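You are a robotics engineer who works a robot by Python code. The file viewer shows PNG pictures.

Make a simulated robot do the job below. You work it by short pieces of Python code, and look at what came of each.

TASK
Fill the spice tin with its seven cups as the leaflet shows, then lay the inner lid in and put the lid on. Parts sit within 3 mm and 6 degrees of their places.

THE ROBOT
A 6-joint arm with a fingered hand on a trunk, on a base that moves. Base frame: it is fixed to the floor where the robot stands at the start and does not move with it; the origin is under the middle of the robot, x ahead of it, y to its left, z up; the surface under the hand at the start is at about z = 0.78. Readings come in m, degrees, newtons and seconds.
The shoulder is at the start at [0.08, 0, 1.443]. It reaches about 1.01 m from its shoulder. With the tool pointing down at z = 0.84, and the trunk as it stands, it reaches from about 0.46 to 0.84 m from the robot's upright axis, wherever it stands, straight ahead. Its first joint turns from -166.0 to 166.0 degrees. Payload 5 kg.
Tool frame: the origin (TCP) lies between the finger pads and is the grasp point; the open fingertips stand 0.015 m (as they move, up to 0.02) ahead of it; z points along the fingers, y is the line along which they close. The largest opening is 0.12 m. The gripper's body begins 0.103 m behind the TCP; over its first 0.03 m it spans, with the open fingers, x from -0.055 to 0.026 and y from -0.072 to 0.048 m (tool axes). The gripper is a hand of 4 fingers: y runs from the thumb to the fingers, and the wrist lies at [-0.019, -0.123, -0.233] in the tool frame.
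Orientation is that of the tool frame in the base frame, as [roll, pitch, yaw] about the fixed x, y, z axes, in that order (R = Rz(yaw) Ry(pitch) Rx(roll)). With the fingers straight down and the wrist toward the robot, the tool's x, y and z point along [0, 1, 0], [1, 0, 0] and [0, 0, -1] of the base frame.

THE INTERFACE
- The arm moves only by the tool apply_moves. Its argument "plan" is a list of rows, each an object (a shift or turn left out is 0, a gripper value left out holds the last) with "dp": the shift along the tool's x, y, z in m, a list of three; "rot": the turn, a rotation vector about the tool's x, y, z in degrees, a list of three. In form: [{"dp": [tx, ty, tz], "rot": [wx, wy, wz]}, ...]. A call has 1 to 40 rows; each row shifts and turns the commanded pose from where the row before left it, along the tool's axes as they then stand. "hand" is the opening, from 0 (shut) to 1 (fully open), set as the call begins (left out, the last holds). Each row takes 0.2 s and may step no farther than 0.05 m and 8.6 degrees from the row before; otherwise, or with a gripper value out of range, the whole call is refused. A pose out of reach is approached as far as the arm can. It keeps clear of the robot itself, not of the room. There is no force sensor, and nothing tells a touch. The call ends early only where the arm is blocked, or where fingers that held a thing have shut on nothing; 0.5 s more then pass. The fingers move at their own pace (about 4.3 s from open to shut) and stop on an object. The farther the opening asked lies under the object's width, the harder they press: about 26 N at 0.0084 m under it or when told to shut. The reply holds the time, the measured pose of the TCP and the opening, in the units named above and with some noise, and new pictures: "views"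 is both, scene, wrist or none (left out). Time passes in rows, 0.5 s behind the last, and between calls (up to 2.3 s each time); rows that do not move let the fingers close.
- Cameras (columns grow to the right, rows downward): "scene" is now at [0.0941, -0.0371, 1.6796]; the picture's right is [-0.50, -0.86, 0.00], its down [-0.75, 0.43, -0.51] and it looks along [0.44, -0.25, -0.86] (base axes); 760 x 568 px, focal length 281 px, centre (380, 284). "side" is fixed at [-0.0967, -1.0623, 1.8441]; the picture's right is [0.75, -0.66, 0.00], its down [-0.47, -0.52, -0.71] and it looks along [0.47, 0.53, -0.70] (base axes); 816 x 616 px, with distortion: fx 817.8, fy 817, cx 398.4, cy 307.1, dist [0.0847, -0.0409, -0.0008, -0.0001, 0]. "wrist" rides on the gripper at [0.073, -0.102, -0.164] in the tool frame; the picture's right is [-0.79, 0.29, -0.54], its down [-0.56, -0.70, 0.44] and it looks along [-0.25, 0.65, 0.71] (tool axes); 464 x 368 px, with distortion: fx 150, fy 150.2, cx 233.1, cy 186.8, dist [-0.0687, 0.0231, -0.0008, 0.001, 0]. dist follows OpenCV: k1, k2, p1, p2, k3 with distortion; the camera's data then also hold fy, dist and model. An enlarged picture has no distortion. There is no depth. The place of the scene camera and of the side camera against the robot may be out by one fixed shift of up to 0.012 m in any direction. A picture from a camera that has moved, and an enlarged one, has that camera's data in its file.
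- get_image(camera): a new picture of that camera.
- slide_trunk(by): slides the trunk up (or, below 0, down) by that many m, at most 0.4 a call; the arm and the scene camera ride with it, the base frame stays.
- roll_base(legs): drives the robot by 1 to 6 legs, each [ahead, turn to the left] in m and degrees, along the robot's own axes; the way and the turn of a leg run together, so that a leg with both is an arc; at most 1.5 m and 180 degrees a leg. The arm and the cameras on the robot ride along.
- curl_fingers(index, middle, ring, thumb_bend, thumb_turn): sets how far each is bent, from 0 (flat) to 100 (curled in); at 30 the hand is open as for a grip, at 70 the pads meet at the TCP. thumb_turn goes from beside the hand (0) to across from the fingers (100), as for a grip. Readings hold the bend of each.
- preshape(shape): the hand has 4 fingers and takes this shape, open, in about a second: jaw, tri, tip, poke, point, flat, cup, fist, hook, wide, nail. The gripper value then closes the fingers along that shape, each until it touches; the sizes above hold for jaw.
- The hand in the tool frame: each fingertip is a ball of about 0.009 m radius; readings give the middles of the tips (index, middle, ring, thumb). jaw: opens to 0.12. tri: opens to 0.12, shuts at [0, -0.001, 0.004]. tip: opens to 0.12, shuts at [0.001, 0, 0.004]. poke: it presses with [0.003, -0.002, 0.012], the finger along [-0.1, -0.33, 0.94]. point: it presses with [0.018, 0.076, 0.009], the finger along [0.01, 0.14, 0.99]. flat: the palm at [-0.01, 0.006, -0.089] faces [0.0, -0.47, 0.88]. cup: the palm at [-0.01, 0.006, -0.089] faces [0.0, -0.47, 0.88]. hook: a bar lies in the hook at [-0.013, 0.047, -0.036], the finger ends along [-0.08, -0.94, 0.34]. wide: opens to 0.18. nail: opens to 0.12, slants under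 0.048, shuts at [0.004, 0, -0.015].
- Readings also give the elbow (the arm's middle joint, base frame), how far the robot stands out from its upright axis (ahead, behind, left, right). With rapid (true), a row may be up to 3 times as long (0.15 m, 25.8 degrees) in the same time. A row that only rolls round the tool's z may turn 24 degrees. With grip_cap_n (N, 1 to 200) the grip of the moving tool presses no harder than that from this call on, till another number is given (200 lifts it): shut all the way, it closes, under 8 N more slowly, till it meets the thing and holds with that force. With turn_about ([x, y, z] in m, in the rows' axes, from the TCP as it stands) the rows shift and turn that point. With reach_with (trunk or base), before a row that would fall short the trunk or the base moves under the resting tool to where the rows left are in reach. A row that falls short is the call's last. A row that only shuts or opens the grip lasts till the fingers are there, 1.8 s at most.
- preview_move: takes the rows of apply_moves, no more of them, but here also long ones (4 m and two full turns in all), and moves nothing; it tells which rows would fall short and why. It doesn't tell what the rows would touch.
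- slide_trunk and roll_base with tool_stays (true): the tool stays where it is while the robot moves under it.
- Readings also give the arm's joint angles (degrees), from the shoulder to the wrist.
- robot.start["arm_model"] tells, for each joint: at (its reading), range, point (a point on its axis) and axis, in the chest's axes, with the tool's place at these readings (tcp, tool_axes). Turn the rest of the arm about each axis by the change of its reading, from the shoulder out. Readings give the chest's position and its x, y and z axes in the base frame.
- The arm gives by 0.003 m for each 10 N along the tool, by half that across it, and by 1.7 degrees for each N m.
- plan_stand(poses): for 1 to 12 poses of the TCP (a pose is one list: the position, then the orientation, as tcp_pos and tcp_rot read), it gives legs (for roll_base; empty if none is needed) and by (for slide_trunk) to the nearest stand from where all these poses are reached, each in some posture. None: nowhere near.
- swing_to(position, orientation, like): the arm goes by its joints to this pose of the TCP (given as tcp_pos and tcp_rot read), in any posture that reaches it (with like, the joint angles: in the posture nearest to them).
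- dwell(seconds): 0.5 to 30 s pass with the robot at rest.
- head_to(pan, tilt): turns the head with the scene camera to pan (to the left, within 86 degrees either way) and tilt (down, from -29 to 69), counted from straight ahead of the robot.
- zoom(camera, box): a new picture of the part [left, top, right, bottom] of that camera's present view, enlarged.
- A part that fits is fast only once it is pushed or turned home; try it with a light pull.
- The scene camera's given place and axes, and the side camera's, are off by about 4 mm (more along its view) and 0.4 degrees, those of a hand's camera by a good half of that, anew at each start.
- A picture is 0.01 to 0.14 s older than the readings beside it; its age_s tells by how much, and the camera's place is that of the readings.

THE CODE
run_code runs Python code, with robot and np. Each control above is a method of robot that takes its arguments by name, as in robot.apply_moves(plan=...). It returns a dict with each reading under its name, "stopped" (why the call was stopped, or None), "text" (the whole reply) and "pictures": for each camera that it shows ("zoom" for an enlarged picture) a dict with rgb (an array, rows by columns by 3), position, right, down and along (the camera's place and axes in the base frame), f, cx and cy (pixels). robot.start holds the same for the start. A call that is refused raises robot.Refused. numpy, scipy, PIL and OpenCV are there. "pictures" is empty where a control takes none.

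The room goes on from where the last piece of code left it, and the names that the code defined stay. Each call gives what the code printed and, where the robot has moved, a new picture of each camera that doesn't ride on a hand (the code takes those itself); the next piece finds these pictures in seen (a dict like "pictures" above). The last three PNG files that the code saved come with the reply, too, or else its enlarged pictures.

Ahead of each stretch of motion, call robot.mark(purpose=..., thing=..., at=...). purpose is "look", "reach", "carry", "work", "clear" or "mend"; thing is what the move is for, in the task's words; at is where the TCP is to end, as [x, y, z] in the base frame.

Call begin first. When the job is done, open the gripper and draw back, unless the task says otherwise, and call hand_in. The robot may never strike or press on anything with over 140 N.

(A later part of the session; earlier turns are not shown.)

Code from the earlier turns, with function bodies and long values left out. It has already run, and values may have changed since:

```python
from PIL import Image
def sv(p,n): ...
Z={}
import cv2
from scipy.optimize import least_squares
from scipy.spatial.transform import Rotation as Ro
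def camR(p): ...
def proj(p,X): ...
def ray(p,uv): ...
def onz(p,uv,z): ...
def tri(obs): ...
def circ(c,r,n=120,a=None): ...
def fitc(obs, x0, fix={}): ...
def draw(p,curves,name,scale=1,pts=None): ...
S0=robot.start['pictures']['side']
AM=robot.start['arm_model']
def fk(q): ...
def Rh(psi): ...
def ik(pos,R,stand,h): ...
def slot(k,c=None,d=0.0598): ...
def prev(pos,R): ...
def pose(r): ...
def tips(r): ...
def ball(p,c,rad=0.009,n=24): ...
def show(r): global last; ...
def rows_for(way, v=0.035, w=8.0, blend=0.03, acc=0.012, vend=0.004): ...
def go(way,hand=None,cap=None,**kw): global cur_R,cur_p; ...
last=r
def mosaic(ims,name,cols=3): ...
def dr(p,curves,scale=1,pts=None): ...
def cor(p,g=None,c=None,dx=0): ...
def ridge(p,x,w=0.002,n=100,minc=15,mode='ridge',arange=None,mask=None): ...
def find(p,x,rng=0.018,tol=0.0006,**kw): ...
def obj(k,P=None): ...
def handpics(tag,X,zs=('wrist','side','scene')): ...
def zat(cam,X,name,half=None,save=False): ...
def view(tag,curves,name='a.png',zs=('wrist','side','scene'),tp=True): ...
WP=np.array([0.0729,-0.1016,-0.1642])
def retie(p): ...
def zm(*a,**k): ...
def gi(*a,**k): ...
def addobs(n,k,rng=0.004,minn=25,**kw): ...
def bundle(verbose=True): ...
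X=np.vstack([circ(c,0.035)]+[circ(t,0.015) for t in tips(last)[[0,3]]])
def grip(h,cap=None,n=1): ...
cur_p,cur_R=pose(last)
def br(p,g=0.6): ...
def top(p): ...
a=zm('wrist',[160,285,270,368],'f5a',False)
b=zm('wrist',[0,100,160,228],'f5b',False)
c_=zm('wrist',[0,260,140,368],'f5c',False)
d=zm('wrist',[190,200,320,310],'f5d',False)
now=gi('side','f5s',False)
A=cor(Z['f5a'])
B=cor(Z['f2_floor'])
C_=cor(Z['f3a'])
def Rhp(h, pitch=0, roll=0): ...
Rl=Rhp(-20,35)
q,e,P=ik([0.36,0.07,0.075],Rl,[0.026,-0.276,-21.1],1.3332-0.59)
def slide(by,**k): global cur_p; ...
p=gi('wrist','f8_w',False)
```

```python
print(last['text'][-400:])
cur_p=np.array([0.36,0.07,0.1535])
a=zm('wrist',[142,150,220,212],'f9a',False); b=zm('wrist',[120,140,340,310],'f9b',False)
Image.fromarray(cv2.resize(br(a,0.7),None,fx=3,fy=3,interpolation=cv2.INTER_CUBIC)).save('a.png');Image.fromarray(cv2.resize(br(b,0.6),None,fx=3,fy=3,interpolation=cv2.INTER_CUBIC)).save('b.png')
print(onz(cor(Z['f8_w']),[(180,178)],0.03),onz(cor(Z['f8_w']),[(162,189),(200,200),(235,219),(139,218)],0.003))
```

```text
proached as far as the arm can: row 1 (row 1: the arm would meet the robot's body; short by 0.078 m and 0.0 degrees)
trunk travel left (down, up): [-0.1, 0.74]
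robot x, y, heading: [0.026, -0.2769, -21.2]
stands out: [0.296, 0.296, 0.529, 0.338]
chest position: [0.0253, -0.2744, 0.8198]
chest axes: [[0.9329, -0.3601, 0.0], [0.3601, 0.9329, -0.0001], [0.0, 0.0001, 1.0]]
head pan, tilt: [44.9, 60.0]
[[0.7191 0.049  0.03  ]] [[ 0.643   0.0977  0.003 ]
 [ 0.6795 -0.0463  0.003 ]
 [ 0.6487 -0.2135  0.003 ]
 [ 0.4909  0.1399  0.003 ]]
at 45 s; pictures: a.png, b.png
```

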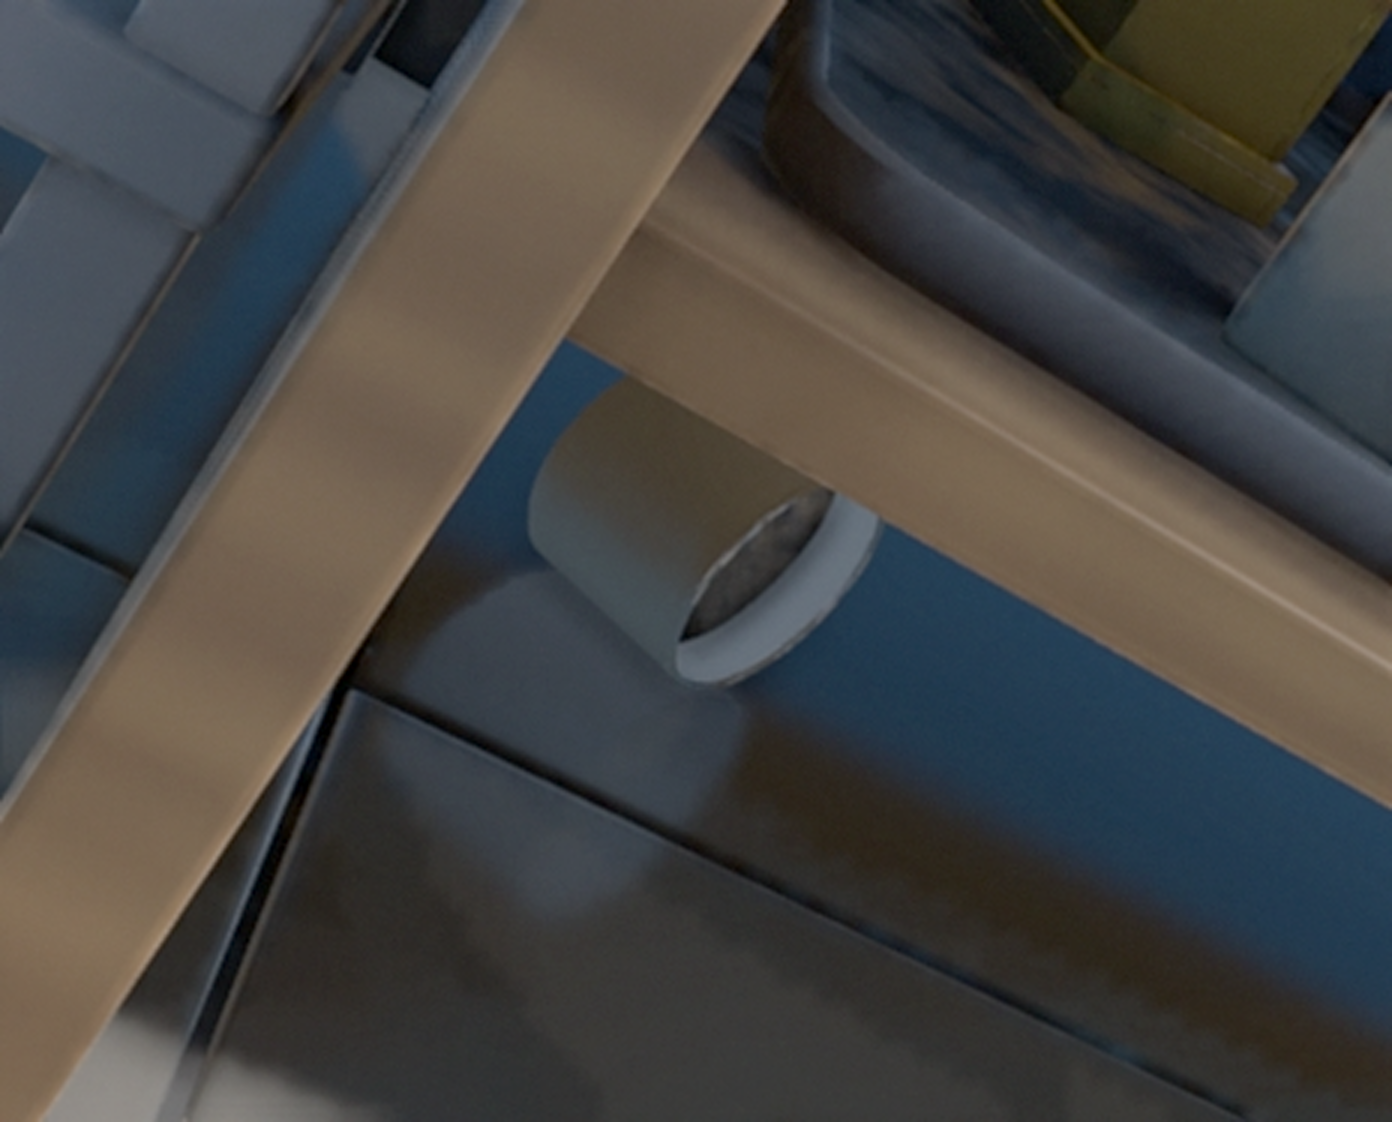

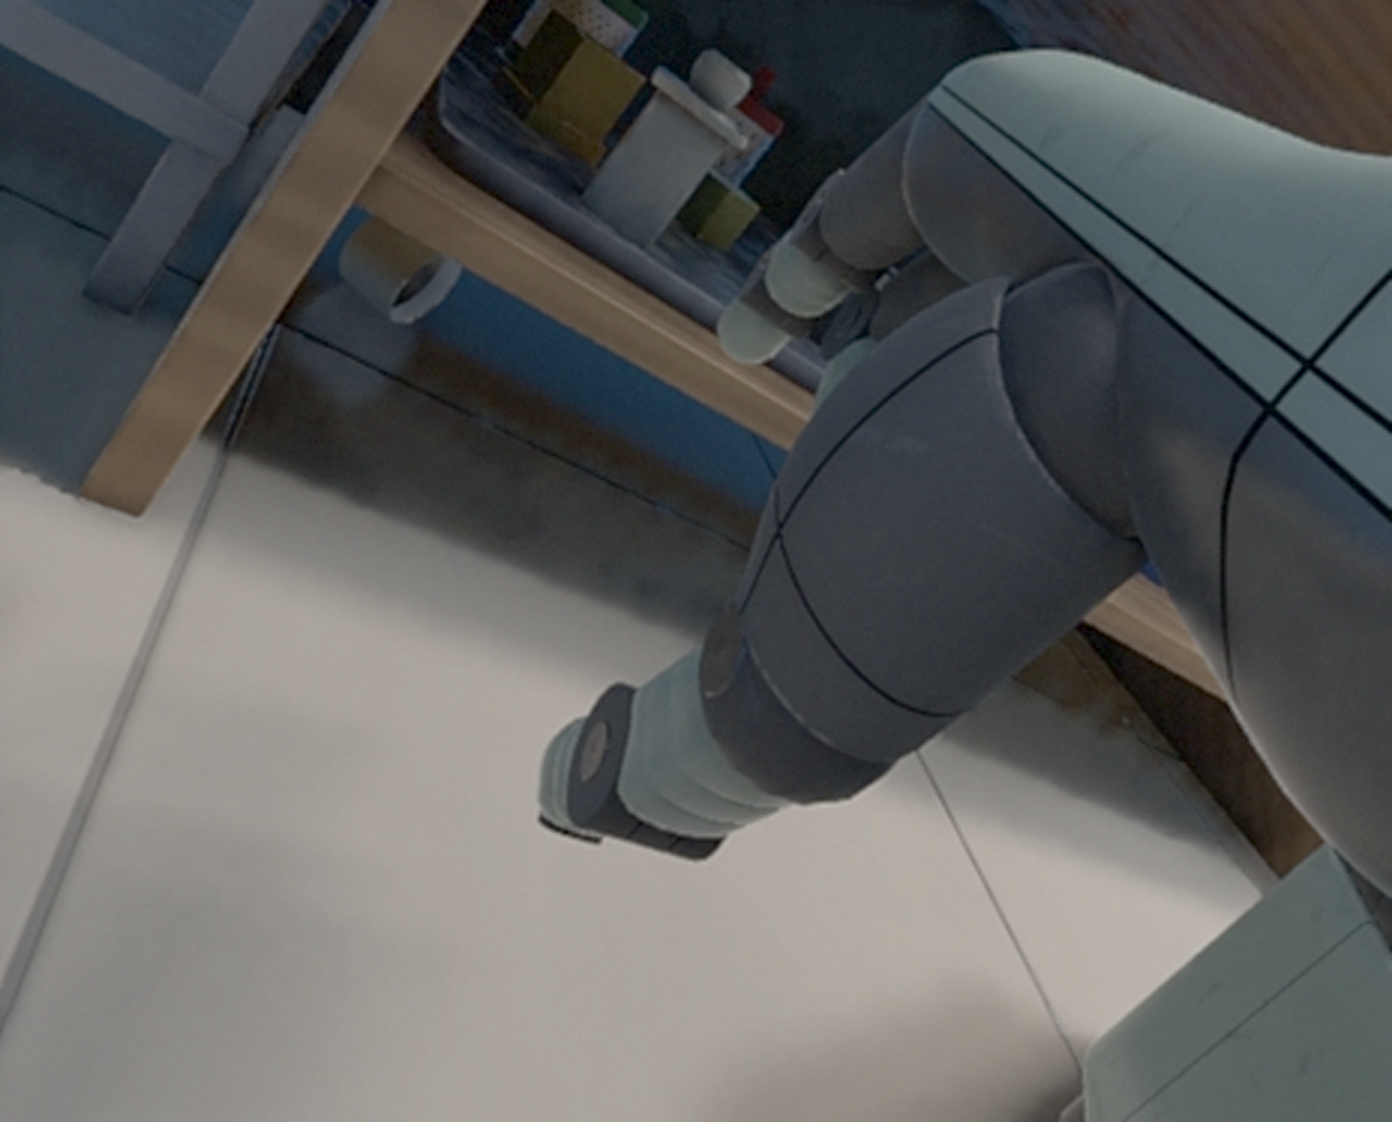

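```python
A=cor(Z['f9a']); B=cor(Z['f9b']); F7=cor(Z['f7_w']); F6=cor(Z['f6_w'])
u3=lambda pts:(np.array(pts,float)+0.5)/3-0.5
rim=u3([(676,668),(681,635),(697,592),(725,556),(765,518),(810,491),(880,520),(862,563),(825,617),(780,658),(735,683),(700,684)]); back=u3([(532,540),(528,505),(540,465),(570,423),(622,379)])
def cylc(x,s,r,n=200):
    a=np.array([np.cos(x[2]),np.sin(x[2]),0]); b=np.array([-a[1],a[0],0]); t=np.linspace(0,2*np.pi,n)
    return np.array([x[0],x[1],x[3]])+a*s+r*(np.cos(t)[:,None]*b+np.sin(t)[:,None]*[0,0,1])
def dcurve(p,C,uv):
    q=proj(p,C); return np.min(np.linalg.norm(q[None]-uv[:,None],axis=2),axis=1)
for free in (0,1):
    s=least_squares(lambda x:np.r_[dcurve(A,cylc(x,0.021,0.028,3000),rim),dcurve(A,cylc(x,-0.0205,0.028,3000),back),(x[3]-0.0284)*(10 if free else 1e4)],[0.715,0.05,np.radians(-130),0.0284],diff_step=1e-4); print(s.x,np.degrees(s.x[2]),s.cost)
    if not free: fc=s.x
u2=lambda pts:(np.array(pts,float)+0.5)/2-0.5
# shelf's lower front edge as a level line
def fitline(obs,x0):
    def res(x):
        d=np.array([np.sin(x[2]),np.cos(x[2]),0]); P0=np.array([x[0],0,x[1]]); o=[]
        for p,uv in obs:
            for r in ray(p,uv):
                n=np.cross(r,d); o.append((P0-p['position'])@n/np.linalg.norm(n)*1000)
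        return np.r_[o,(np.degrees(x[2])-6.6)/0.4]
    s=least_squares(res,x0); return s.x[:2],np.degrees(s.x[2]),s.fun.round(1)
Sd=cor(Z['f2_floor'])
print('under edge',fitline([(A,u3([(568,340),(835,493),(1390,806)])),(B,u3([(356,206),(790,447),(1084,622),(1230,712)])),(F7,u2([(298,418),(462,483),(650,559)])),(Sd,[(352,208),(560,508)]),(cor(Z['f3e']),[(339,393),(490,610),(70,3)])],[0.5,0.11,0.12]))
print('upper edge',fitline([(A,u3([(645,222),(1000,415),(1390,635)])),(F7,u2([(310,396),(472,468)])),(cor(Z['f5a']),np.array([(272,67),(66,590)])/1.6)],[0.5,0.13,0.12]))
print('panel foot',onz(B,u3([(82,492),(140,516),(277,325)]),0.0),onz(F7,u2([(218,503),(237,509)]),0.0),onz(Sd,[(293,219),(347,196)],0))
def cyl(c,a,r,s0,s1,n=30):
    a=a/np.linalg.norm(a); b=np.cross(a,[0.3,0.2,1]); b/=np.linalg.norm(b); d=np.cross(a,b); t=np.linspace(0,2*np.pi,n,endpoint=False)
    ring=r*(np.cos(t)[:,None]*b+np.sin(t)[:,None]*d); return np.vstack([c+a*s0+ring,c+a*s1+ring])
def wristframe(r):
    P,R=pose(r); w=P+R@[-0.019,-0.123,-0.233]; a7=R@[0,0.602,0.799]; f=w-np.array(r['elbow']); f/=np.linalg.norm(f); a6=np.cross(f,a7); a6/=np.linalg.norm(a6); return w,f,a6,a7
ims=[]
for n,sc,crop in [('h3_scene',1.5,None),('h2_side',1.4,None),('f2_side',6,(150,310,200,410))]:
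    q=cor(Z[n]); w,f,a6,a7=wristframe(q['r']); im=dr(q,[cyl(w,a6,0.037,-0.035,0.035),cyl(w,a7,0.037,0.07,0.1),cyl(w,f,0.04,-0.08,-0.2),[w+a6*0.055,w-a6*0.055]],sc)
    ims.append(im if crop is None else im[crop[0]*sc:crop[1]*sc,crop[2]*sc:crop[3]*sc])
ims.append(cv2.resize(Z['f2_scene']['rgb'][220:330,370:500],None,fx=8,fy=8,interpolation=cv2.INTER_CUBIC))
mosaic(ims,'a.png',2)
```

```text
[ 0.7241  0.0441 -2.3301  0.0284] -133.50502384057808 8.097749102215193
[ 0.7185  0.0458 -2.3244  0.0312] -133.17556560667202 6.714407639372883
under edge (array([0.5026, 0.1217]), np.float64(7.350426665506233), array([-0.9, -0.8, -1. , -0.7, -2.7,  0.7,  4.8,  0.7, -2.9,  3. ,  3. , -0.5, -1.1, -2.4,  0.5,  1.9]))
upper edge (array([0.5037, 0.1453]), np.float64(6.275377915787188), array([ 5. ,  3.2,  1.8, -6.9, -6.4,  2.2,  2.3, -0.8]))
panel foot [[0.4953 0.156  0.    ]
 [0.4915 0.1379 0.    ]
 [0.6499 0.1007 0.    ]] [[0.4926 0.1553 0.    ]
 [0.489  0.1357 0.    ]] [[0.4907 0.1415 0.    ]
 [0.5496 0.1287 0.    ]]
at 45 s; pictures: none, as the robot has not moved
```

View /workdir/runs/start0/a.png

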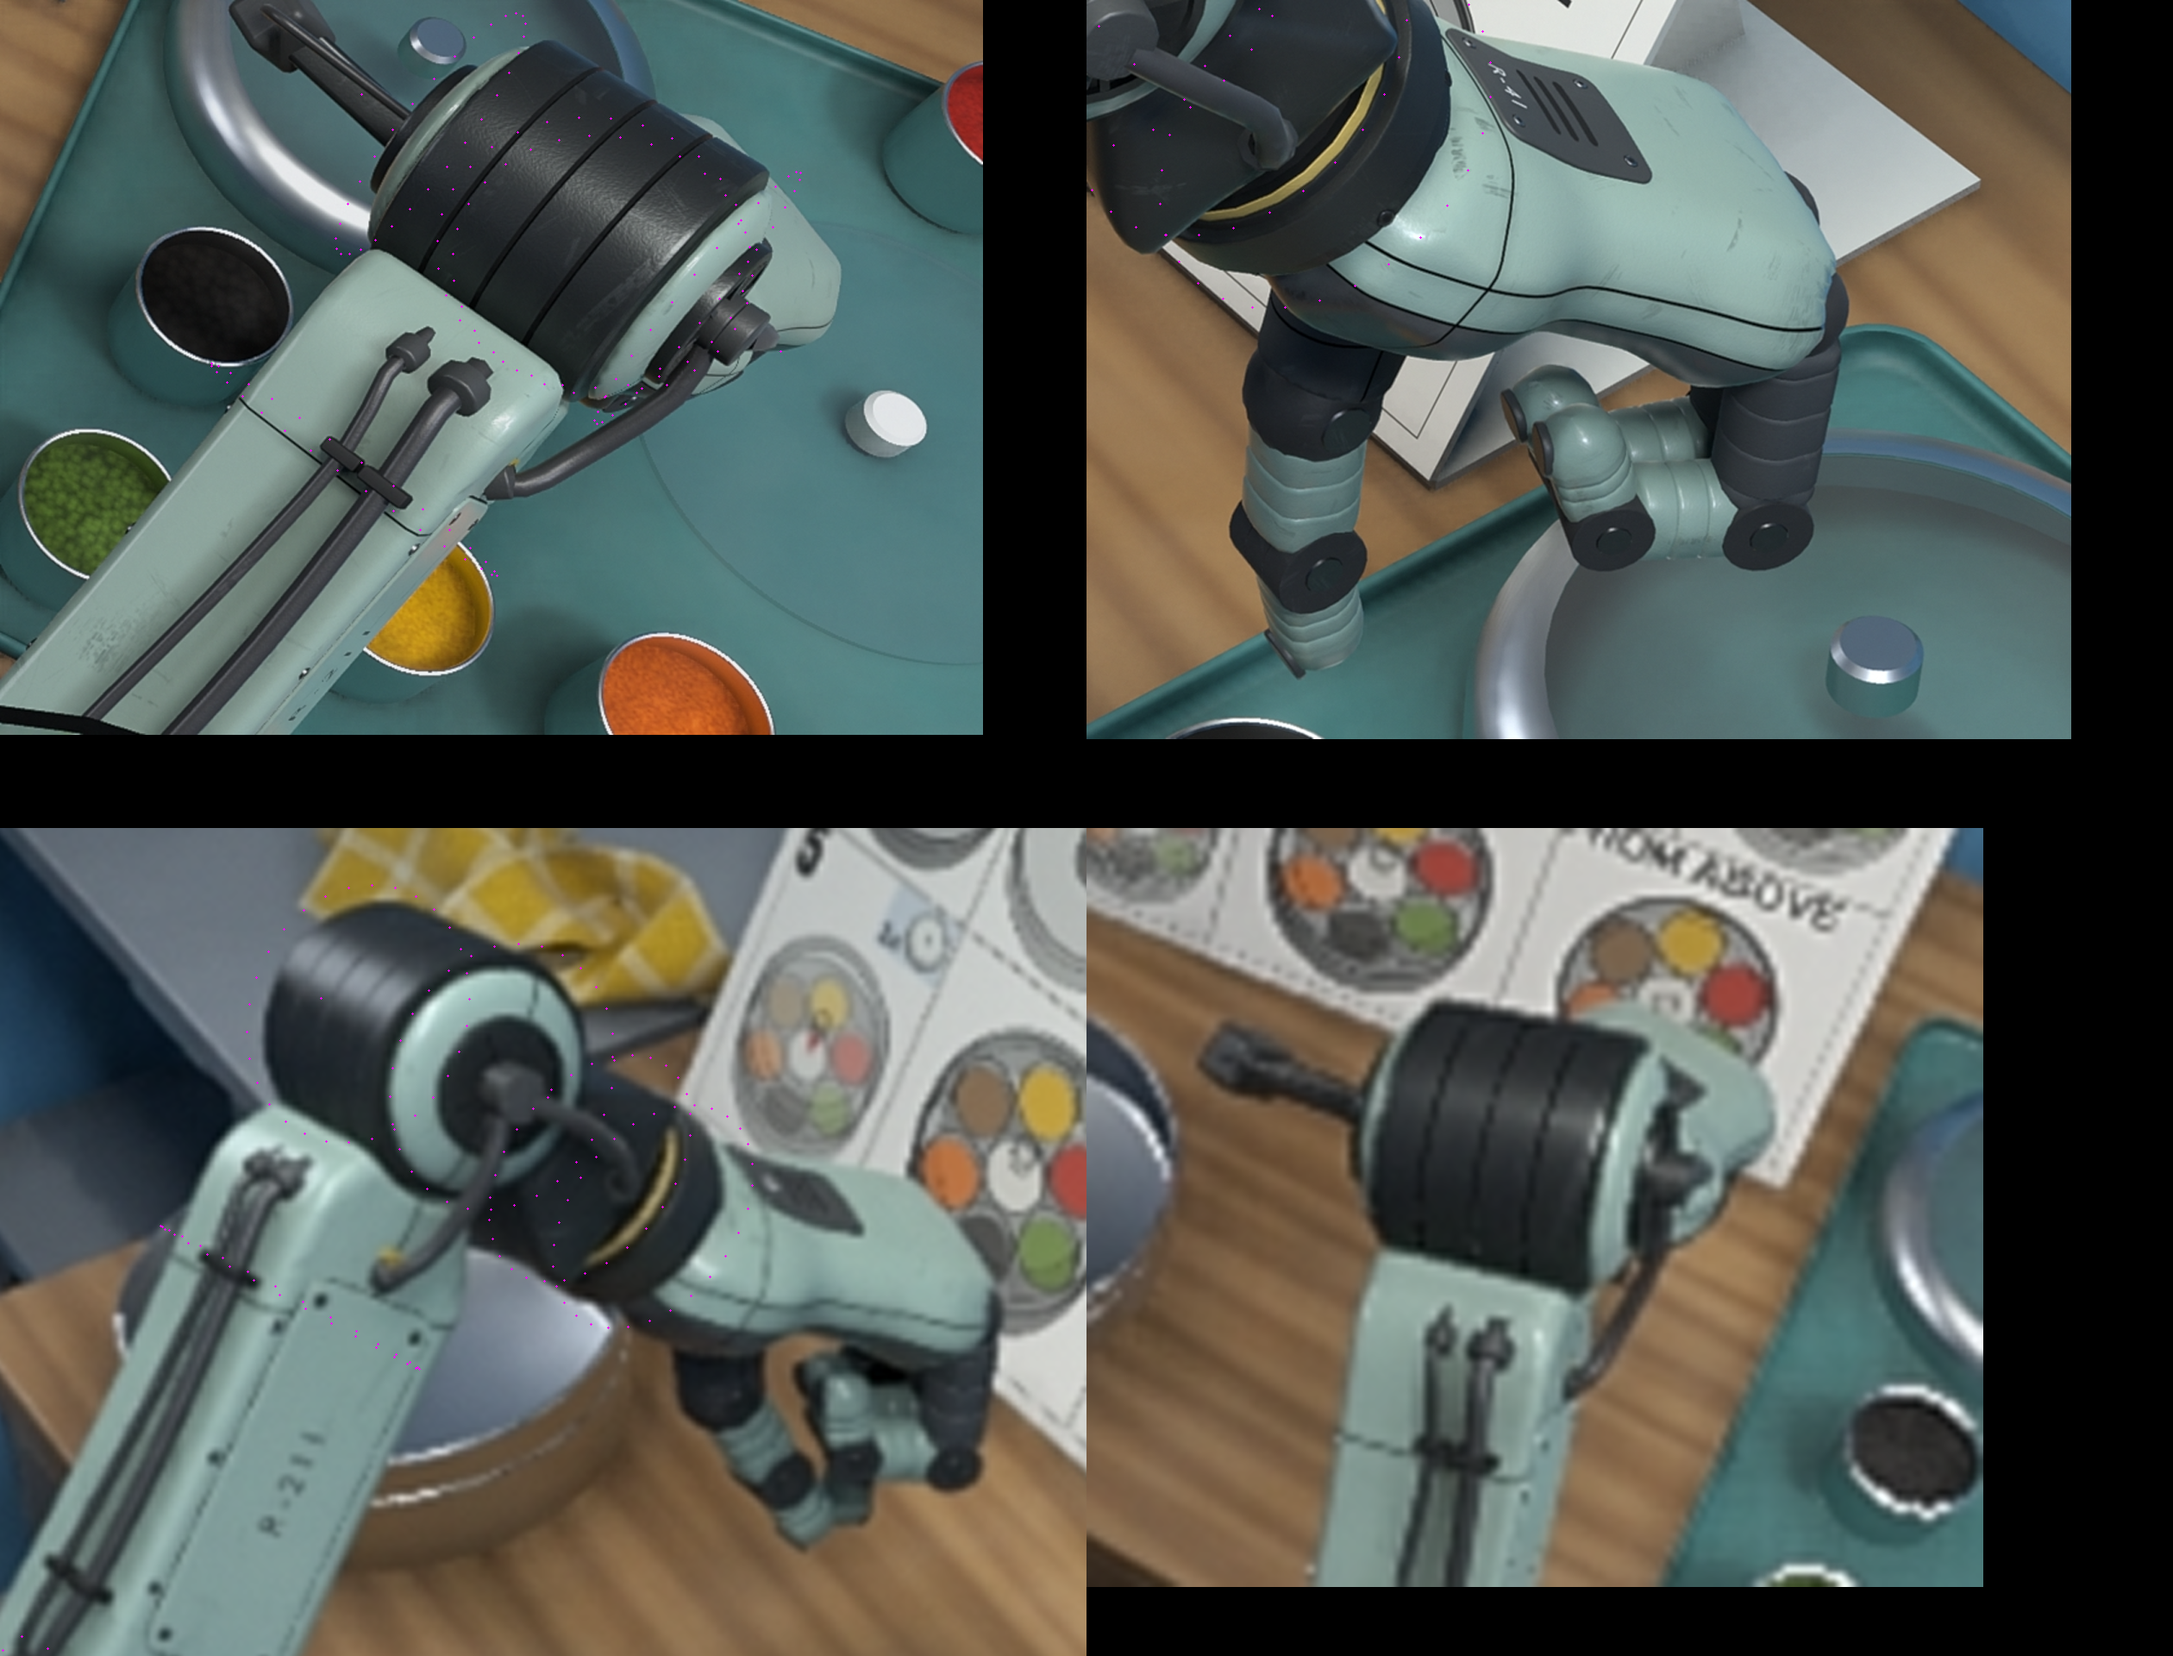

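```python
WR0=np.array([-0.019,-0.123,-0.233]); A7=np.array([0,0.602,0.7986])
def flatpose(w,h,down,roll=0):
    R=Rhp(h,53-down); a=R@A7; R=Ro.from_rotvec(a*np.radians(roll)).as_matrix()@R
    return np.array(w)-R@WR0,R
b0=np.array([0.0255,-0.2755]); hd=-21.15; dv=np.array([np.cos(np.radians(hd)),np.sin(np.radians(hd))])
for zw in [0.05,0.06,0.07,0.08,0.09,0.11,0.13]:
    rr=0.08+np.sqrt(0.748**2-(0.7205-zw)**2)
    p,R=flatpose([*(b0+dv*rr),zw],hd,8); q,e,P=ik(p,R,[*b0,hd],0.7205)
    print(zw,round(rr,3),q.round(0),round(e,1),prev(p,R)['text'].split('\n')[0][25:260])
    print('   ',robot.plan_stand(poses=[[*p.tolist(),*Ro.from_matrix(R).as_euler('xyz',degrees=True).tolist()]])['text'].replace('\n',' '))
W4=cor(Z['f4_w']); print('bin',onz(W4,u2([(170,405),(232,365),(100,397),(130,416)]),0.01),'cabinet',onz(W4,u2([(0,276),(100,248)]),0.0))
```

```text
0.05 0.412 [ 0. 16.  0. 22. -0. 44.  0.] 0.0 row 1: the arm would meet the robot's body; short by 0.627 m and 9.0 degrees; no clear posture reaches the last pose from here; with reach_with the robot looks for a place from which the rows are in reach)
    legs: None by: None
0.06 0.431 [ 0. 18.  0. 22. -0. 42.  0.] 0.0 row 1: the arm would meet the robot's body; short by 0.638 m and 9.0 degrees; no clear posture reaches the last pose from here; with reach_with the robot looks for a place from which the rows are in reach)
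    legs: None by: None
0.07 0.449 [ 0. 20.  0. 22. -0. 40.  0.] 0.0 row 1: the arm would meet the robot's body; short by 0.648 m and 9.0 degrees; no clear posture reaches the last pose from here; with reach_with the robot looks for a place from which the rows are in reach)
    legs: None by: None
0.08 0.466 [ 0. 21.  0. 22. -0. 39.  0.] 0.0 row 1: the arm would meet the robot's body; short by 0.657 m and 9.0 degrees; no clear posture reaches the last pose from here; with reach_with the robot looks for a place from which the rows are in reach)
    legs: None by: None
0.09 0.482 [ 0. 22.  0. 22. -0. 37.  0.] 0.0 row 1: the arm would meet the robot's body; short by 0.666 m and 9.0 degrees; no clear posture reaches the last pose from here; with reach_with the robot looks for a place from which the rows are in reach)
    legs: None by: None
0.11 0.512 [ 0. 25.  0. 22. -0. 35.  0.] 0.0 row 1: the arm would meet the robot's body; short by 0.684 m and 9.0 degrees; the last pose is in reach with the trunk moved by -0.1 m; with reach_with the robot looks for a place from which the rows are in reach)
    legs: None by: None
0.13 0.539 [ 0. 28.  0. 22. -0. 32.  0.] 0.0 row 1: the arm would meet the robot's body; short by 0.7 m and 9.0 degrees; the last pose is in reach with the trunk moved by -0.1 m; with reach_with the robot looks for a place from which the rows are in reach)
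    legs: None by: None
bin [[-0.263   0.3611  0.01  ]
 [-0.2178  0.5478  0.01  ]
 [-0.3893  0.3136  0.01  ]
 [-0.3105  0.2977  0.01  ]] cabinet [[-0.7392  0.5004  0.    ]
 [-0.7192  0.7005  0.    ]]
at 45 s; pictures: scene, side
```

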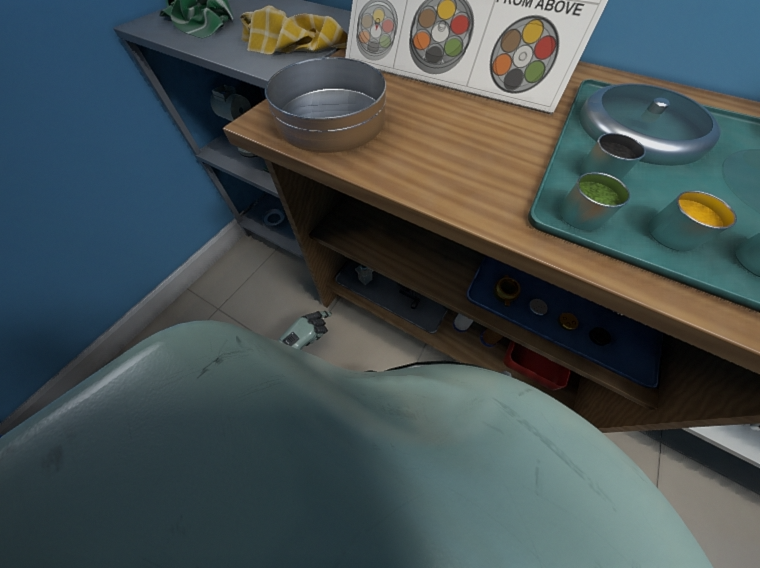

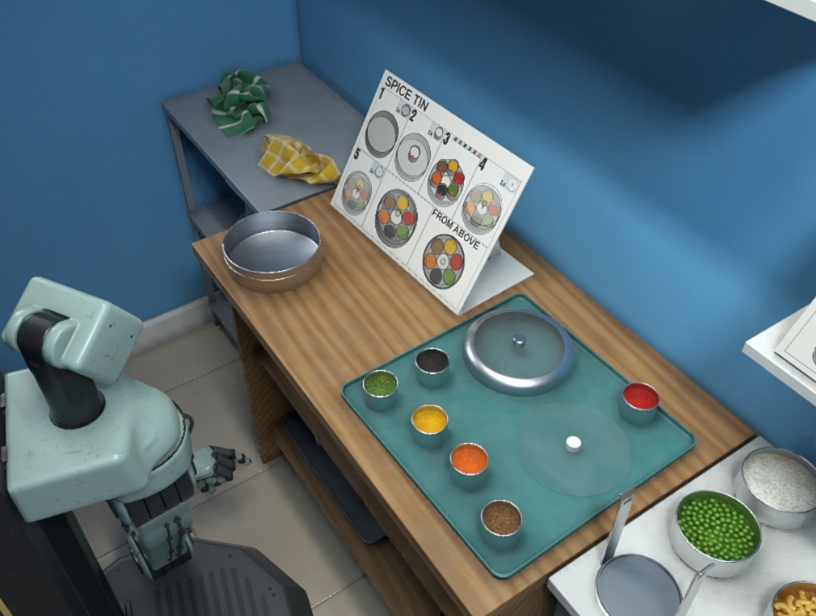

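```python
Pm=np.array(AM['point']); l1=np.linalg.norm(Pm[3]-Pm[1]); l2=np.linalg.norm(Pm[5]-Pm[3]); print(l1,l2)
sh=b0+dv*0.08
for j1 in (0,20,-20,40):
  for el in (4,8,14):
    Lr=np.sqrt(l1*l1+l2*l2+2*l1*l2*np.cos(np.radians(el))); out=[]
    for zw in [0.05,0.06,0.07,0.08,0.09,0.1]:
        d2=np.array([np.cos(np.radians(hd+j1)),np.sin(np.radians(hd+j1))])
        p,R=flatpose([*(sh+d2*np.sqrt(Lr**2-(0.7205-zw)**2)),zw],hd+j1,8)
        t=prev(p,R)['text'].split('\n')[0].split(';')[2]
        out.append((zw,'NO' if 'no clear' in t else t[-38:]))
    print(j1,el,out)
```

```text
0.4090080806047724 0.3420574951671137
0 4 [(0.05, 'NO'), (0.06, 'NO'), (0.07, 'NO'), (0.08, 'NO'), (0.09, 'n reach with the trunk moved by -0.1 m'), (0.1, 'n reach with the trunk moved by -0.1 m')]
0 8 [(0.05, 'NO'), (0.06, 'NO'), (0.07, 'NO'), (0.08, 'NO'), (0.09, 'NO'), (0.1, 'n reach with the trunk moved by -0.1 m')]
0 14 [(0.05, 'NO'), (0.06, 'NO'), (0.07, 'NO'), (0.08, 'NO'), (0.09, 'NO'), (0.1, 'NO')]
20 4 [(0.05, 'NO'), (0.06, 'NO'), (0.07, 'NO'), (0.08, 'NO'), (0.09, 'n reach with the trunk moved by -0.1 m'), (0.1, 'n reach with the trunk moved by -0.1 m')]
20 8 [(0.05, 'NO'), (0.06, 'NO'), (0.07, 'NO'), (0.08, 'NO'), (0.09, 'n reach with the trunk moved by -0.1 m'), (0.1, 'n reach with the trunk moved by -0.1 m')]
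20 14 [(0.05, 'NO'), (0.06, 'NO'), (0.07, 'NO'), (0.08, 'NO'), (0.09, 'n reach with the trunk moved by -0.1 m'), (0.1, 'n reach with the trunk moved by -0.1 m')]
-20 4 [(0.05, 'NO'), (0.06, 'NO'), (0.07, 'NO'), (0.08, 'NO'), (0.09, 'n reach with the trunk moved by -0.1 m'), (0.1, 'n reach with the trunk moved by -0.1 m')]
-20 8 [(0.05, 'NO'), (0.06, 'NO'), (0.07, 'NO'), (0.08, 'NO'), (0.09, 'NO'), (0.1, 'n reach with the trunk moved by -0.1 m')]
-20 14 [(0.05, 'NO'), (0.06, 'NO'), (0.07, 'NO'), (0.08, 'NO'), (0.09, 'NO'), (0.1, 'NO')]
40 4 [(0.05, 'NO'), (0.06, 'NO'), (0.07, 'NO'), (0.08, 'NO'), (0.09, 'NO'), (0.1, 'n reach with the trunk moved by -0.1 m')]
40 8 [(0.05, 'NO'), (0.06, 'NO'), (0.07, 'NO'), (0.08, 'NO'), (0.09, 'NO'), (0.1, 'NO')]
40 14 [(0.05, 'NO'), (0.06, 'NO'), (0.07, 'NO'), (0.08, 'NO'), (0.09, 'NO'), (0.1, 'NO')]
at 45 s; pictures: scene, side
```

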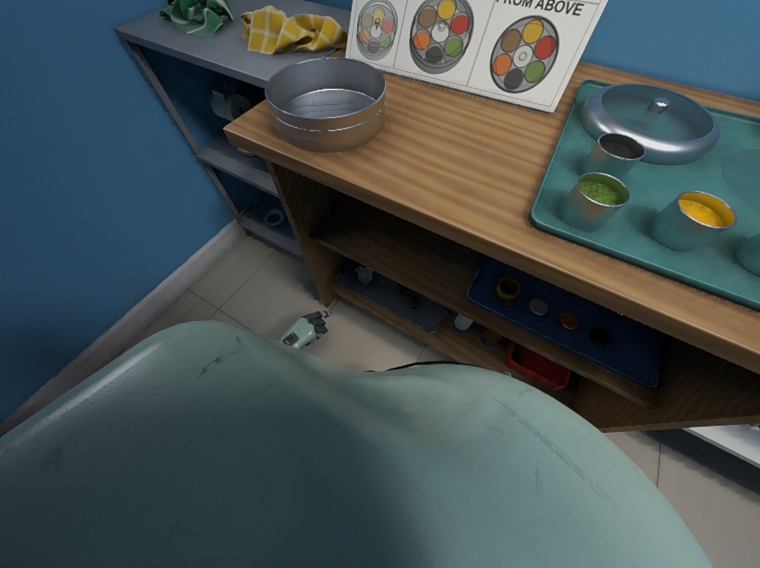

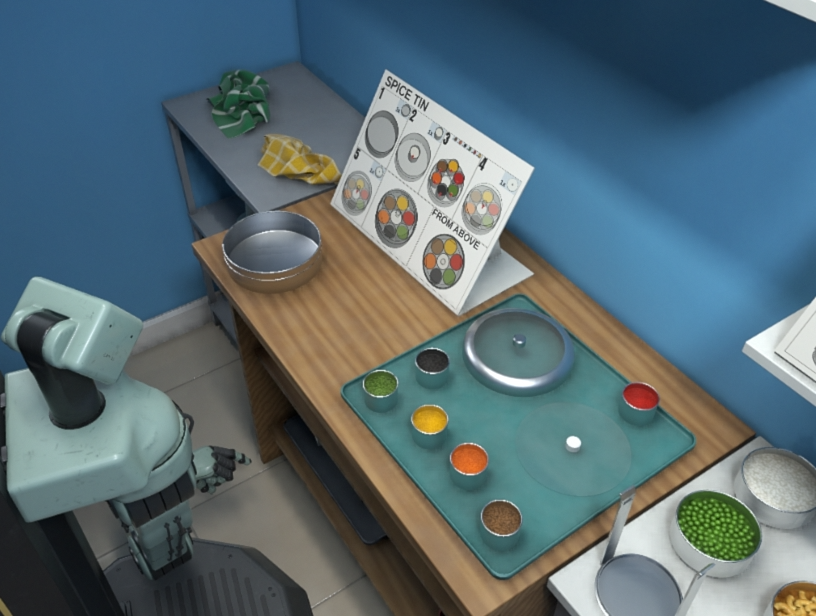

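```python
robot.mark(purpose='mend',thing='white cup',at=[0.36,0.09,0.17])
go([([0.36,0.09,0.17],cur_R)])
r=robot.roll_base(legs=[[-0.38,0],[0,24]],tool_stays=True); show(r); print(r['text'][-520:])
print(robot.preview_move(plan=[{'dp':[0,0,0]}])['text'],tips(last))
a=zm('wrist',[142,150,220,212],'f10a',False); Image.fromarray(cv2.resize(br(a,0.7),None,fx=2,fy=2,interpolation=cv2.INTER_CUBIC)).save('a.png')
```

```text
4 rows
{'stopped': None, 't': 45.8, 'tcp_pos': [0.3603, 0.0914, 0.1685], 'tcp_rot': [145.0, -0.1, 70.2], 'grip_width': 0.0979, 'bend': [37.0, 93.0, 95.0, 38.0, 99.0], 'fingertips': [[0.0, 0.0574, 0.005], [-0.012, -0.0052, -0.0569], [-0.0327, -0.007, -0.0646], [0.0, -0.0581, 0.0037]], 'joint angles': [-106.7, 16.2, 0.0, 53.9, -67.6, -97.6, 113.9]}
  cmd [0.36 0.09 0.17] err mm [ 0.3  1.4 -1.5]
{'stopped': None, 't': 57.7, 'tcp_pos': [0.3649, 0.0819, 0.1686], 'tcp_rot': [144.7, -0.3, 69.0], 'grip_width': 0.0979, 'bend': [37.0, 93.0, 95.0, 38.0, 99.0], 'fingertips': [[0.0, 0.0574, 0.005], [-0.012, -0.0052, -0.0569], [-0.0327, -0.007, -0.0646], [0.0, -0.0581, 0.0037]], 'joint angles': [-34.0, 20.3, 0.0, 47.4, -83.8, -53.4, 105.2]}
  cmd [0.36 0.09 0.17] err mm [ 4.9 -8.1 -1.4]
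 95.0, 38.0, 99.0]
fingertips: [[0.0, 0.0574, 0.005], [-0.012, -0.0052, -0.0569], [-0.0327, -0.007, -0.0646], [0.0, -0.0581, 0.0037]]
joint angles: [-34.0, 20.3, 0.0, 47.4, -83.8, -53.4, 105.2]
elbow: [-0.0993, -0.0302, 0.4544]
trunk travel left (down, up): [-0.101, 0.739]
robot x, y, heading: [-0.3256, -0.1357, 2.1]
stands out: [0.76, 0.296, 0.357, 0.338]
chest position: [-0.326, -0.1363, 0.8226]
chest axes: [[0.9993, 0.0368, -0.0001], [-0.0368, 0.9993, -0.0001], [0.0001, 0.0001, 1.0]]
head pan, tilt: [44.9, 59.9]
every row is in reach
fingertips at the last pose, as now bent (base frame): [[0.412, 0.064, 0.198], [0.328, 0.084, 0.212], [0.313, 0.067, 0.217], [0.324, 0.098, 0.132]] [[0.4113 0.0639 0.1977]
 [0.3259 0.0838 0.212 ]
 [0.3129 0.0666 0.2171]
 [0.3227 0.0983 0.132 ]]
at 58 s; pictures: scene, side, a.png
```

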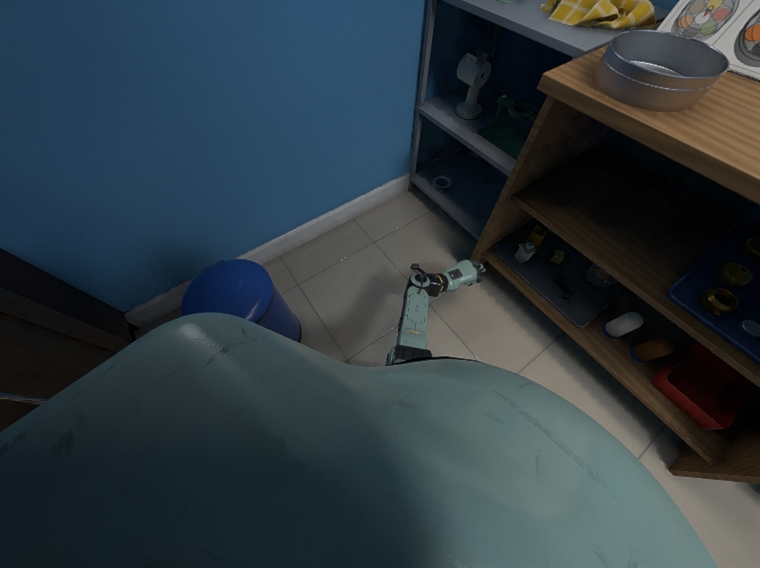

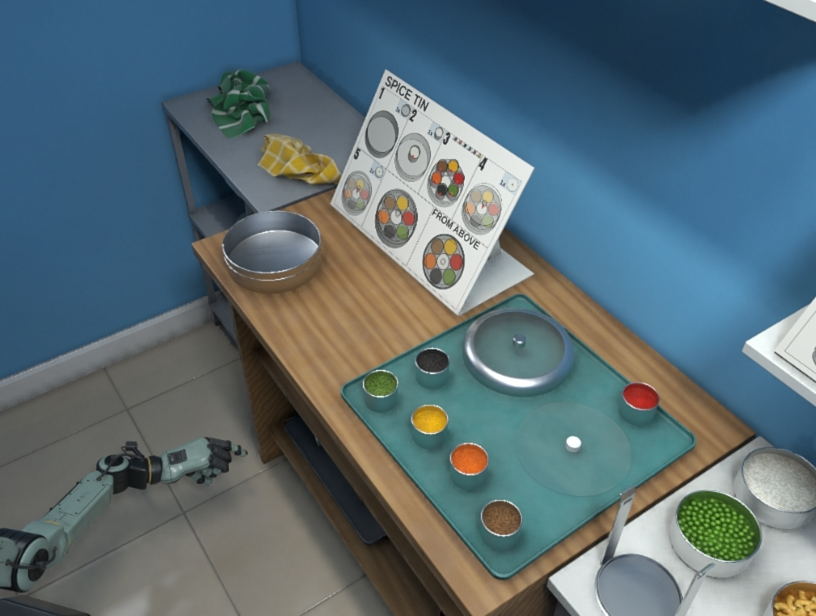

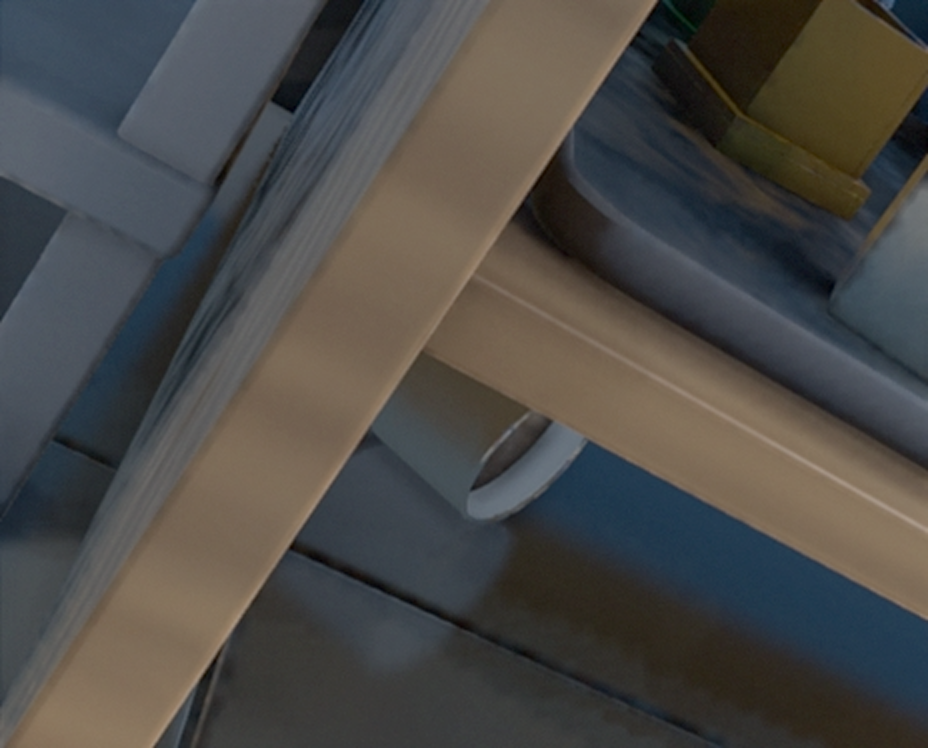

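```python
def sync():
    # commanded pose from the preview's fingertips
    global cur_p,cur_R
    cur_p,cur_R=pose(last)
    T=np.array(robot.preview_move(plan=[{'dp':[0,0,0]}])['fingertips at the last pose, as now bent (base frame)'])
    cur_p=cur_p+(T-tips(last)).mean(0); print('sync',(T-tips(last)).mean(0)*1000)
sync()
b0=np.array([-0.326,-0.136]); hd=2.1; dv=np.array([np.cos(np.radians(hd)),np.sin(np.radians(hd))]); sh=b0+0.08*dv
d2=np.array([np.cos(np.radians(14.8)),np.sin(np.radians(14.8))])
for Lr in (0.747,0.749,0.7505,0.752):
    out=[]
    for zw in [0.075,0.08,0.083,0.086,0.089,0.092,0.095,0.1]:
        p,R=flatpose([*(sh+d2*np.sqrt(Lr**2-(0.7215-zw)**2)),zw],13,12)
        t=prev(p,R)['text'].split('\n')[0].split(';')[2]
        out.append((zw,'NO' if 'no clear' in t else t[-8:]))
    print(Lr,out)
p,R=flatpose([*(sh+d2*0.405),0.2],13,12); print(p,prev(p,R)['text'])
robot.mark(purpose='mend',thing='white cup',at=p.tolist())
go([(p,R)],v=0.02,acc=0.008)
show(robot.preshape(shape='cup'))
X=np.vstack([circ(t,0.02) for t in tips(last)]+[circ(wristframe(last)[0],0.05)])
zat('side',X,'g1_side'); zat('scene',X,'g1_scene'); gi('wrist','g1_wrist',False); view('g1',[])
```

```text
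sync [1.0649 0.103  0.0573]
0.747 [(0.075, 'NO'), (0.08, 'NO'), (0.083, 'NO'), (0.086, 'NO'), (0.089, 'NO'), (0.092, 'NO'), (0.095, 'NO'), (0.1, 'NO')]
0.749 [(0.075, 'NO'), (0.08, 'y -0.1 m'), (0.083, 'y -0.1 m'), (0.086, 'y -0.1 m'), (0.089, 'y -0.1 m'), (0.092, 'y -0.1 m'), (0.095, 'y -0.1 m'), (0.1, 'y -0.1 m')]
0.7505 [(0.075, 'NO'), (0.08, 'NO'), (0.083, 'y -0.1 m'), (0.086, 'y -0.1 m'), (0.089, 'y -0.1 m'), (0.092, 'y -0.1 m'), (0.095, 'y -0.1 m'), (0.1, 'y -0.1 m')]
0.752 [(0.075, 'NO'), (0.08, 'NO'), (0.083, 'NO'), (0.086, 'NO'), (0.089, 'NO'), (0.092, 'y -0.1 m'), (0.095, 'y -0.1 m'), (0.1, 'y -0.1 m')]
[0.3806 0.0442 0.1048] would fall short: row 1 (row 1: joint 4 at its end (1 is at the shoulder); short by 0.007 m and 3.0 degrees; another posture of the arm reaches the last pose; with reach_with the robot looks for a place from which the rows are in reach)
fingertips at the last pose, as now bent (base frame): [[0.426, 0.054, 0.138], [0.344, 0.023, 0.144], [0.34, 0.001, 0.149], [0.34, 0.035, 0.064]]
PREVIEW would fall short: row 6, 7 (row 6: joint 4 at its end (1 is at the shoulder); short by 0.003 m and 2.0 degrees; another posture of the arm reaches the last pose; with reach_with the robot looks for a place from which the rows are in reach)
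fingertips at the last pose, as now bent (base frame): [[0.426, 0.054, 0.138], [0.344, 0.023, 0.144], [0.34, 0.001, 0.149], [0.34, 0.035, 0.064]]
Traceback (most recent call last):
  File "code35", line 20, in <module>
    go([(p,R)],v=0.02,acc=0.008)
    ~~^^^^^^^^^^^^^^^^^^^^^^^^^^
  File "code11", line 37, in go
    if not t.startswith('every row'): print('PREVIEW',t); raise RuntimeError('not in reach')
                                                          ^^^^^^^^^^^^^^^^^^^^^^^^^^^^^^^^^^
RuntimeError: not in reach
at 58 s; pictures: scene, side
```

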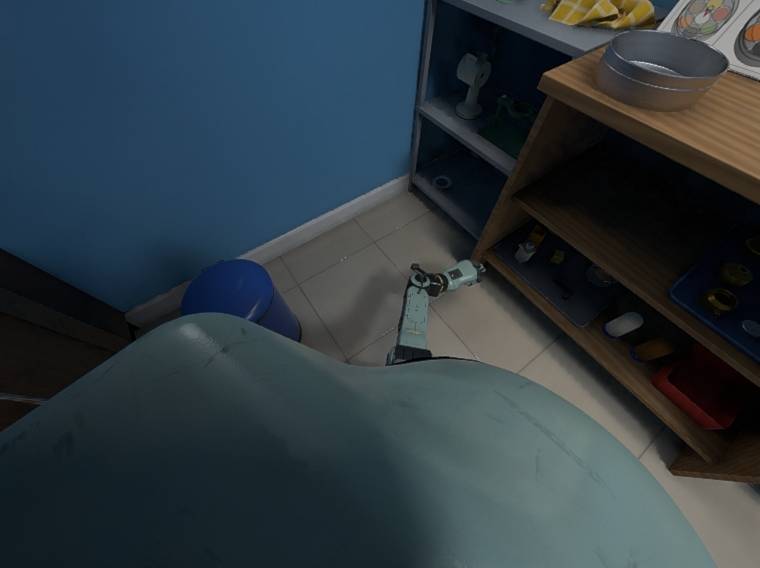

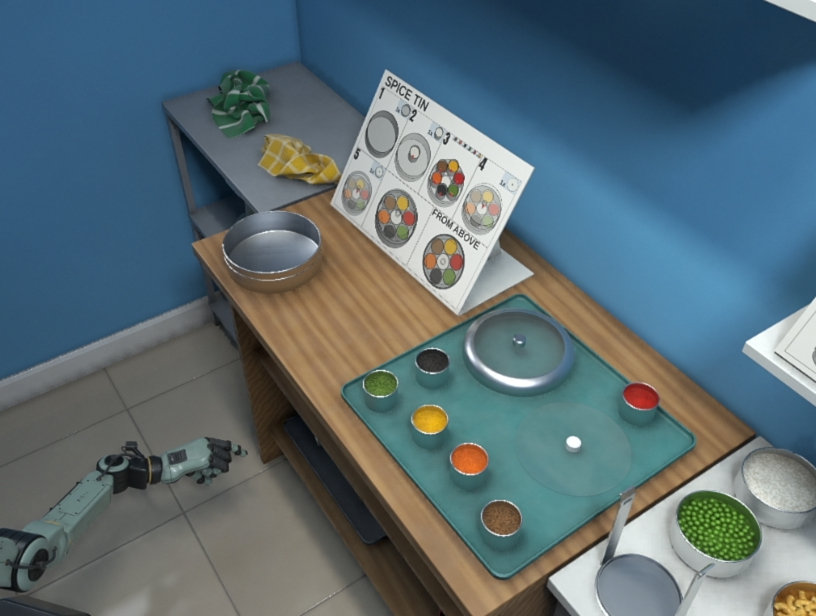

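```python
def fkw(q,stand,h):
    Rb=Ro.from_euler('z',stand[2],degrees=True).as_matrix(); o=np.array([stand[0],stand[1],h]); a,b,P=fk(q); return Rb@a+o,Rb@b,P@Rb.T+o
st=[*b0,hd]; q0=np.array(last['joint angles']); print(fkw(q0,st,0.8215)[0],last['tcp_pos'])
ft=np.array(last['fingertips'])
def jpath(qa,qb,h=0.8215):
    for s in np.linspace(0,1,9):
        q=qa+(qb-qa)*s; p,R,P=fkw(q,st,h); T=ft@R.T+p; print(q.round(0),'tcp',p.round(3),'wrist',P[5].round(3),'tips minz',T[:,2].min().round(3),'maxx',T[:,0].max().round(3),'down',np.degrees(np.arcsin(-(R@A7)[2])).round(1))
jpath(q0,np.array([-12.7,30.3,0,3.5,0,51,0]))
print(); jpath(q0,np.array([-12.7,12,0,62,0,10,0]))
```

```text
[0.366  0.083  0.1688] [0.3649, 0.0819, 0.1686]
[-34.  20.   0.  47. -84. -53. 105.] tcp [0.366 0.083 0.169] wrist [0.14  0.148 0.288] tips minz 0.132 maxx 0.412 down 17.8
[-31.  22.   0.  42. -73. -40.  92.] tcp [0.349 0.099 0.102] wrist [0.148 0.127 0.271] tips minz 0.076 maxx 0.403 down 30.4
[-29.  23.   0.  36. -63. -27.  79.] tcp [0.328 0.12  0.056] wrist [0.154 0.105 0.254] tips minz 0.039 maxx 0.385 down 39.4
[-26.  24.   0.  31. -52. -14.  66.] tcp [0.312 0.14  0.032] wrist [0.157 0.083 0.239] tips minz 0.019 maxx 0.368 down 42.8
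[-23.  25.   0.  25. -42.  -1.  53.] tcp [0.306 0.156 0.028] wrist [0.158 0.059 0.225] tips minz 0.012 maxx 0.361 down 40.1
[-21.  27.   0.  20. -31.  12.  39.] tcp [0.313 0.16  0.04 ] wrist [0.156 0.036 0.213] tips minz 0.018 maxx 0.366 down 33.1
[-18.  28.   0.  14. -21.  25.  26.] tcp [0.332 0.146 0.062] wrist [0.152 0.013 0.202] tips minz 0.031 maxx 0.382 down 24.0
[-15.  29.   0.   9. -10.  38.  13.] tcp [0.357 0.111 0.09 ] wrist [ 0.146 -0.01   0.193] tips minz 0.051 maxx 0.402 down 14.4
[-13.  30.   0.   4.   0.  51.   0.] tcp [0.378 0.052 0.12 ] wrist [ 0.137 -0.032  0.186] tips minz 0.075 maxx 0.419 down 5.2

[-34.  20.   0.  47. -84. -53. 105.] tcp [0.366 0.083 0.169] wrist [0.14  0.148 0.288] tips minz 0.132 maxx 0.412 down 17.8
[-31.  19.   0.  49. -73. -45.  92.] tcp [0.358 0.084 0.135] wrist [0.149 0.128 0.289] tips minz 0.106 maxx 0.41 down 26.6
[-29.  18.   0.  51. -63. -38.  79.] tcp [0.352 0.092 0.114] wrist [0.156 0.107 0.291] tips minz 0.09 maxx 0.407 down 32.7
[-26.  17.   0.  53. -52. -30.  66.] tcp [0.35  0.103 0.107] wrist [0.163 0.085 0.292] tips minz 0.086 maxx 0.407 down 35.4
[-23.  16.   0.  55. -42. -22.  53.] tcp [0.355 0.112 0.113] wrist [0.168 0.064 0.293] tips minz 0.091 maxx 0.411 down 34.4
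[-21.  15.   0.  57. -31. -14.  39.] tcp [0.365 0.116 0.13 ] wrist [0.172 0.043 0.295] tips minz 0.104 maxx 0.419 down 29.9
[-18.  14.   0.  58. -21.  -6.  26.] tcp [0.381 0.112 0.158] wrist [0.175 0.021 0.297] tips minz 0.126 maxx 0.432 down 23.0
[-15.  13.   0.  60. -10.   2.  13.] tcp [0.4   0.094 0.193] wrist [0.177 0.    0.299] tips minz 0.154 maxx 0.447 down 14.7
[-13.  12.   0.  62.   0.  10.   0.] tcp [0.419 0.063 0.232] wrist [ 0.178 -0.021  0.301] tips minz 0.187 maxx 0.46 down 6.0
at 58 s; pictures: none, as the robot has not moved
```

```python
def swing(q,h):
    global cur_p,cur_R
    p,R,_=fkw(np.array(q,float),st,h)
    r=robot.swing_to(position=p.tolist(),orientation=Ro.from_matrix(R).as_euler('xyz',degrees=True).tolist(),like=[float(a) for a in q]); cur_p,cur_R=p,R; show(r); print(r['chest position'],r['trunk travel left (down, up)'])
    if r['stopped']: raise RuntimeError(r['stopped'])
robot.mark(purpose='mend',thing='white cup',at=[0.37,0.05,0.09])
swing([-12.7,12,0,62,0,10,0],0.8215)
swing([-12.7,30.3,0,3.5,0,44,0],0.8215)
show(robot.preshape(shape='cup'))
X=np.vstack([circ(t,0.02) for t in tips(last)]+[circ(wristframe(last)[0],0.05)])
zat('side',X,'g1_side'); zat('scene',X,'g1_scene'); gi('wrist','g1_wrist',False); view('g1',[]); print(wristframe(last)[0],tips(last))
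```

```text
{'stopped': None, 't': 61.7, 'tcp_pos': [0.4186, 0.0628, 0.23], 'tcp_rot': [132.9, 0.0, 104.7], 'grip_width': 0.0979, 'bend': [37.0, 93.0, 95.0, 38.0, 99.0], 'fingertips': [[0.0, 0.0574, 0.005], [-0.012, -0.0052, -0.0569], [-0.0327, -0.007, -0.0646], [0.0, -0.0581, 0.0037]], 'joint angles': [-12.8, 12.1, 0.0, 61.7, 0.9, 10.3, -0.9]}
  cmd [0.4188 0.0627 0.2317] err mm [-0.2143  0.0759 -1.69  ]
[-0.326, -0.1363, 0.8226] [-0.101, 0.739]
{'stopped': None, 't': 64.2, 'tcp_pos': [0.3693, 0.0485, 0.0911], 'tcp_rot': [139.2, 0.0, 104.7], 'grip_width': 0.0979, 'bend': [37.0, 93.0, 95.0, 38.0, 99.0], 'fingertips': [[0.0, 0.0574, 0.005], [-0.012, -0.0052, -0.0569], [-0.0327, -0.007, -0.0646], [0.0, -0.0581, 0.0037]], 'joint angles': [-12.7, 22.3, 0.0, 21.0, 0.2, 34.4, 0.0]}
  cmd [0.3689 0.0495 0.0897] err mm [ 0.4383 -1.034   1.3852]
[-0.3261, -0.1364, 0.8226] [-0.101, 0.739]
{'stopped': None, 't': 65.1, 'tcp_pos': [0.3685, 0.0491, 0.0909], 'tcp_rot': [139.2, 0.0, 104.7], 'grip_width': 0.0567, 'bend': [0.0, 0.0, 0.0, 77.0, 30.0], 'fingertips': [[0.0227, 0.1166, -0.0322], [-0.0123, 0.1284, -0.0243], [-0.0478, 0.1172, -0.0276], [0.0675, 0.0451, -0.0408]], 'joint angles': [-12.8, 22.3, 0.0, 21.1, 0.3, 34.4, -0.1]}
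  cmd [0.3689 0.0495 0.0897] err mm [-0.3617 -0.434   1.1852]
[ 0.136  -0.0315  0.1869] [[0.4278 0.0881 0.1915]
 [0.4503 0.0578 0.1932]
 [0.449  0.0208 0.1884]
 [0.3586 0.1163 0.1513]]
at 65 s; pictures: scene, side, a.png
```

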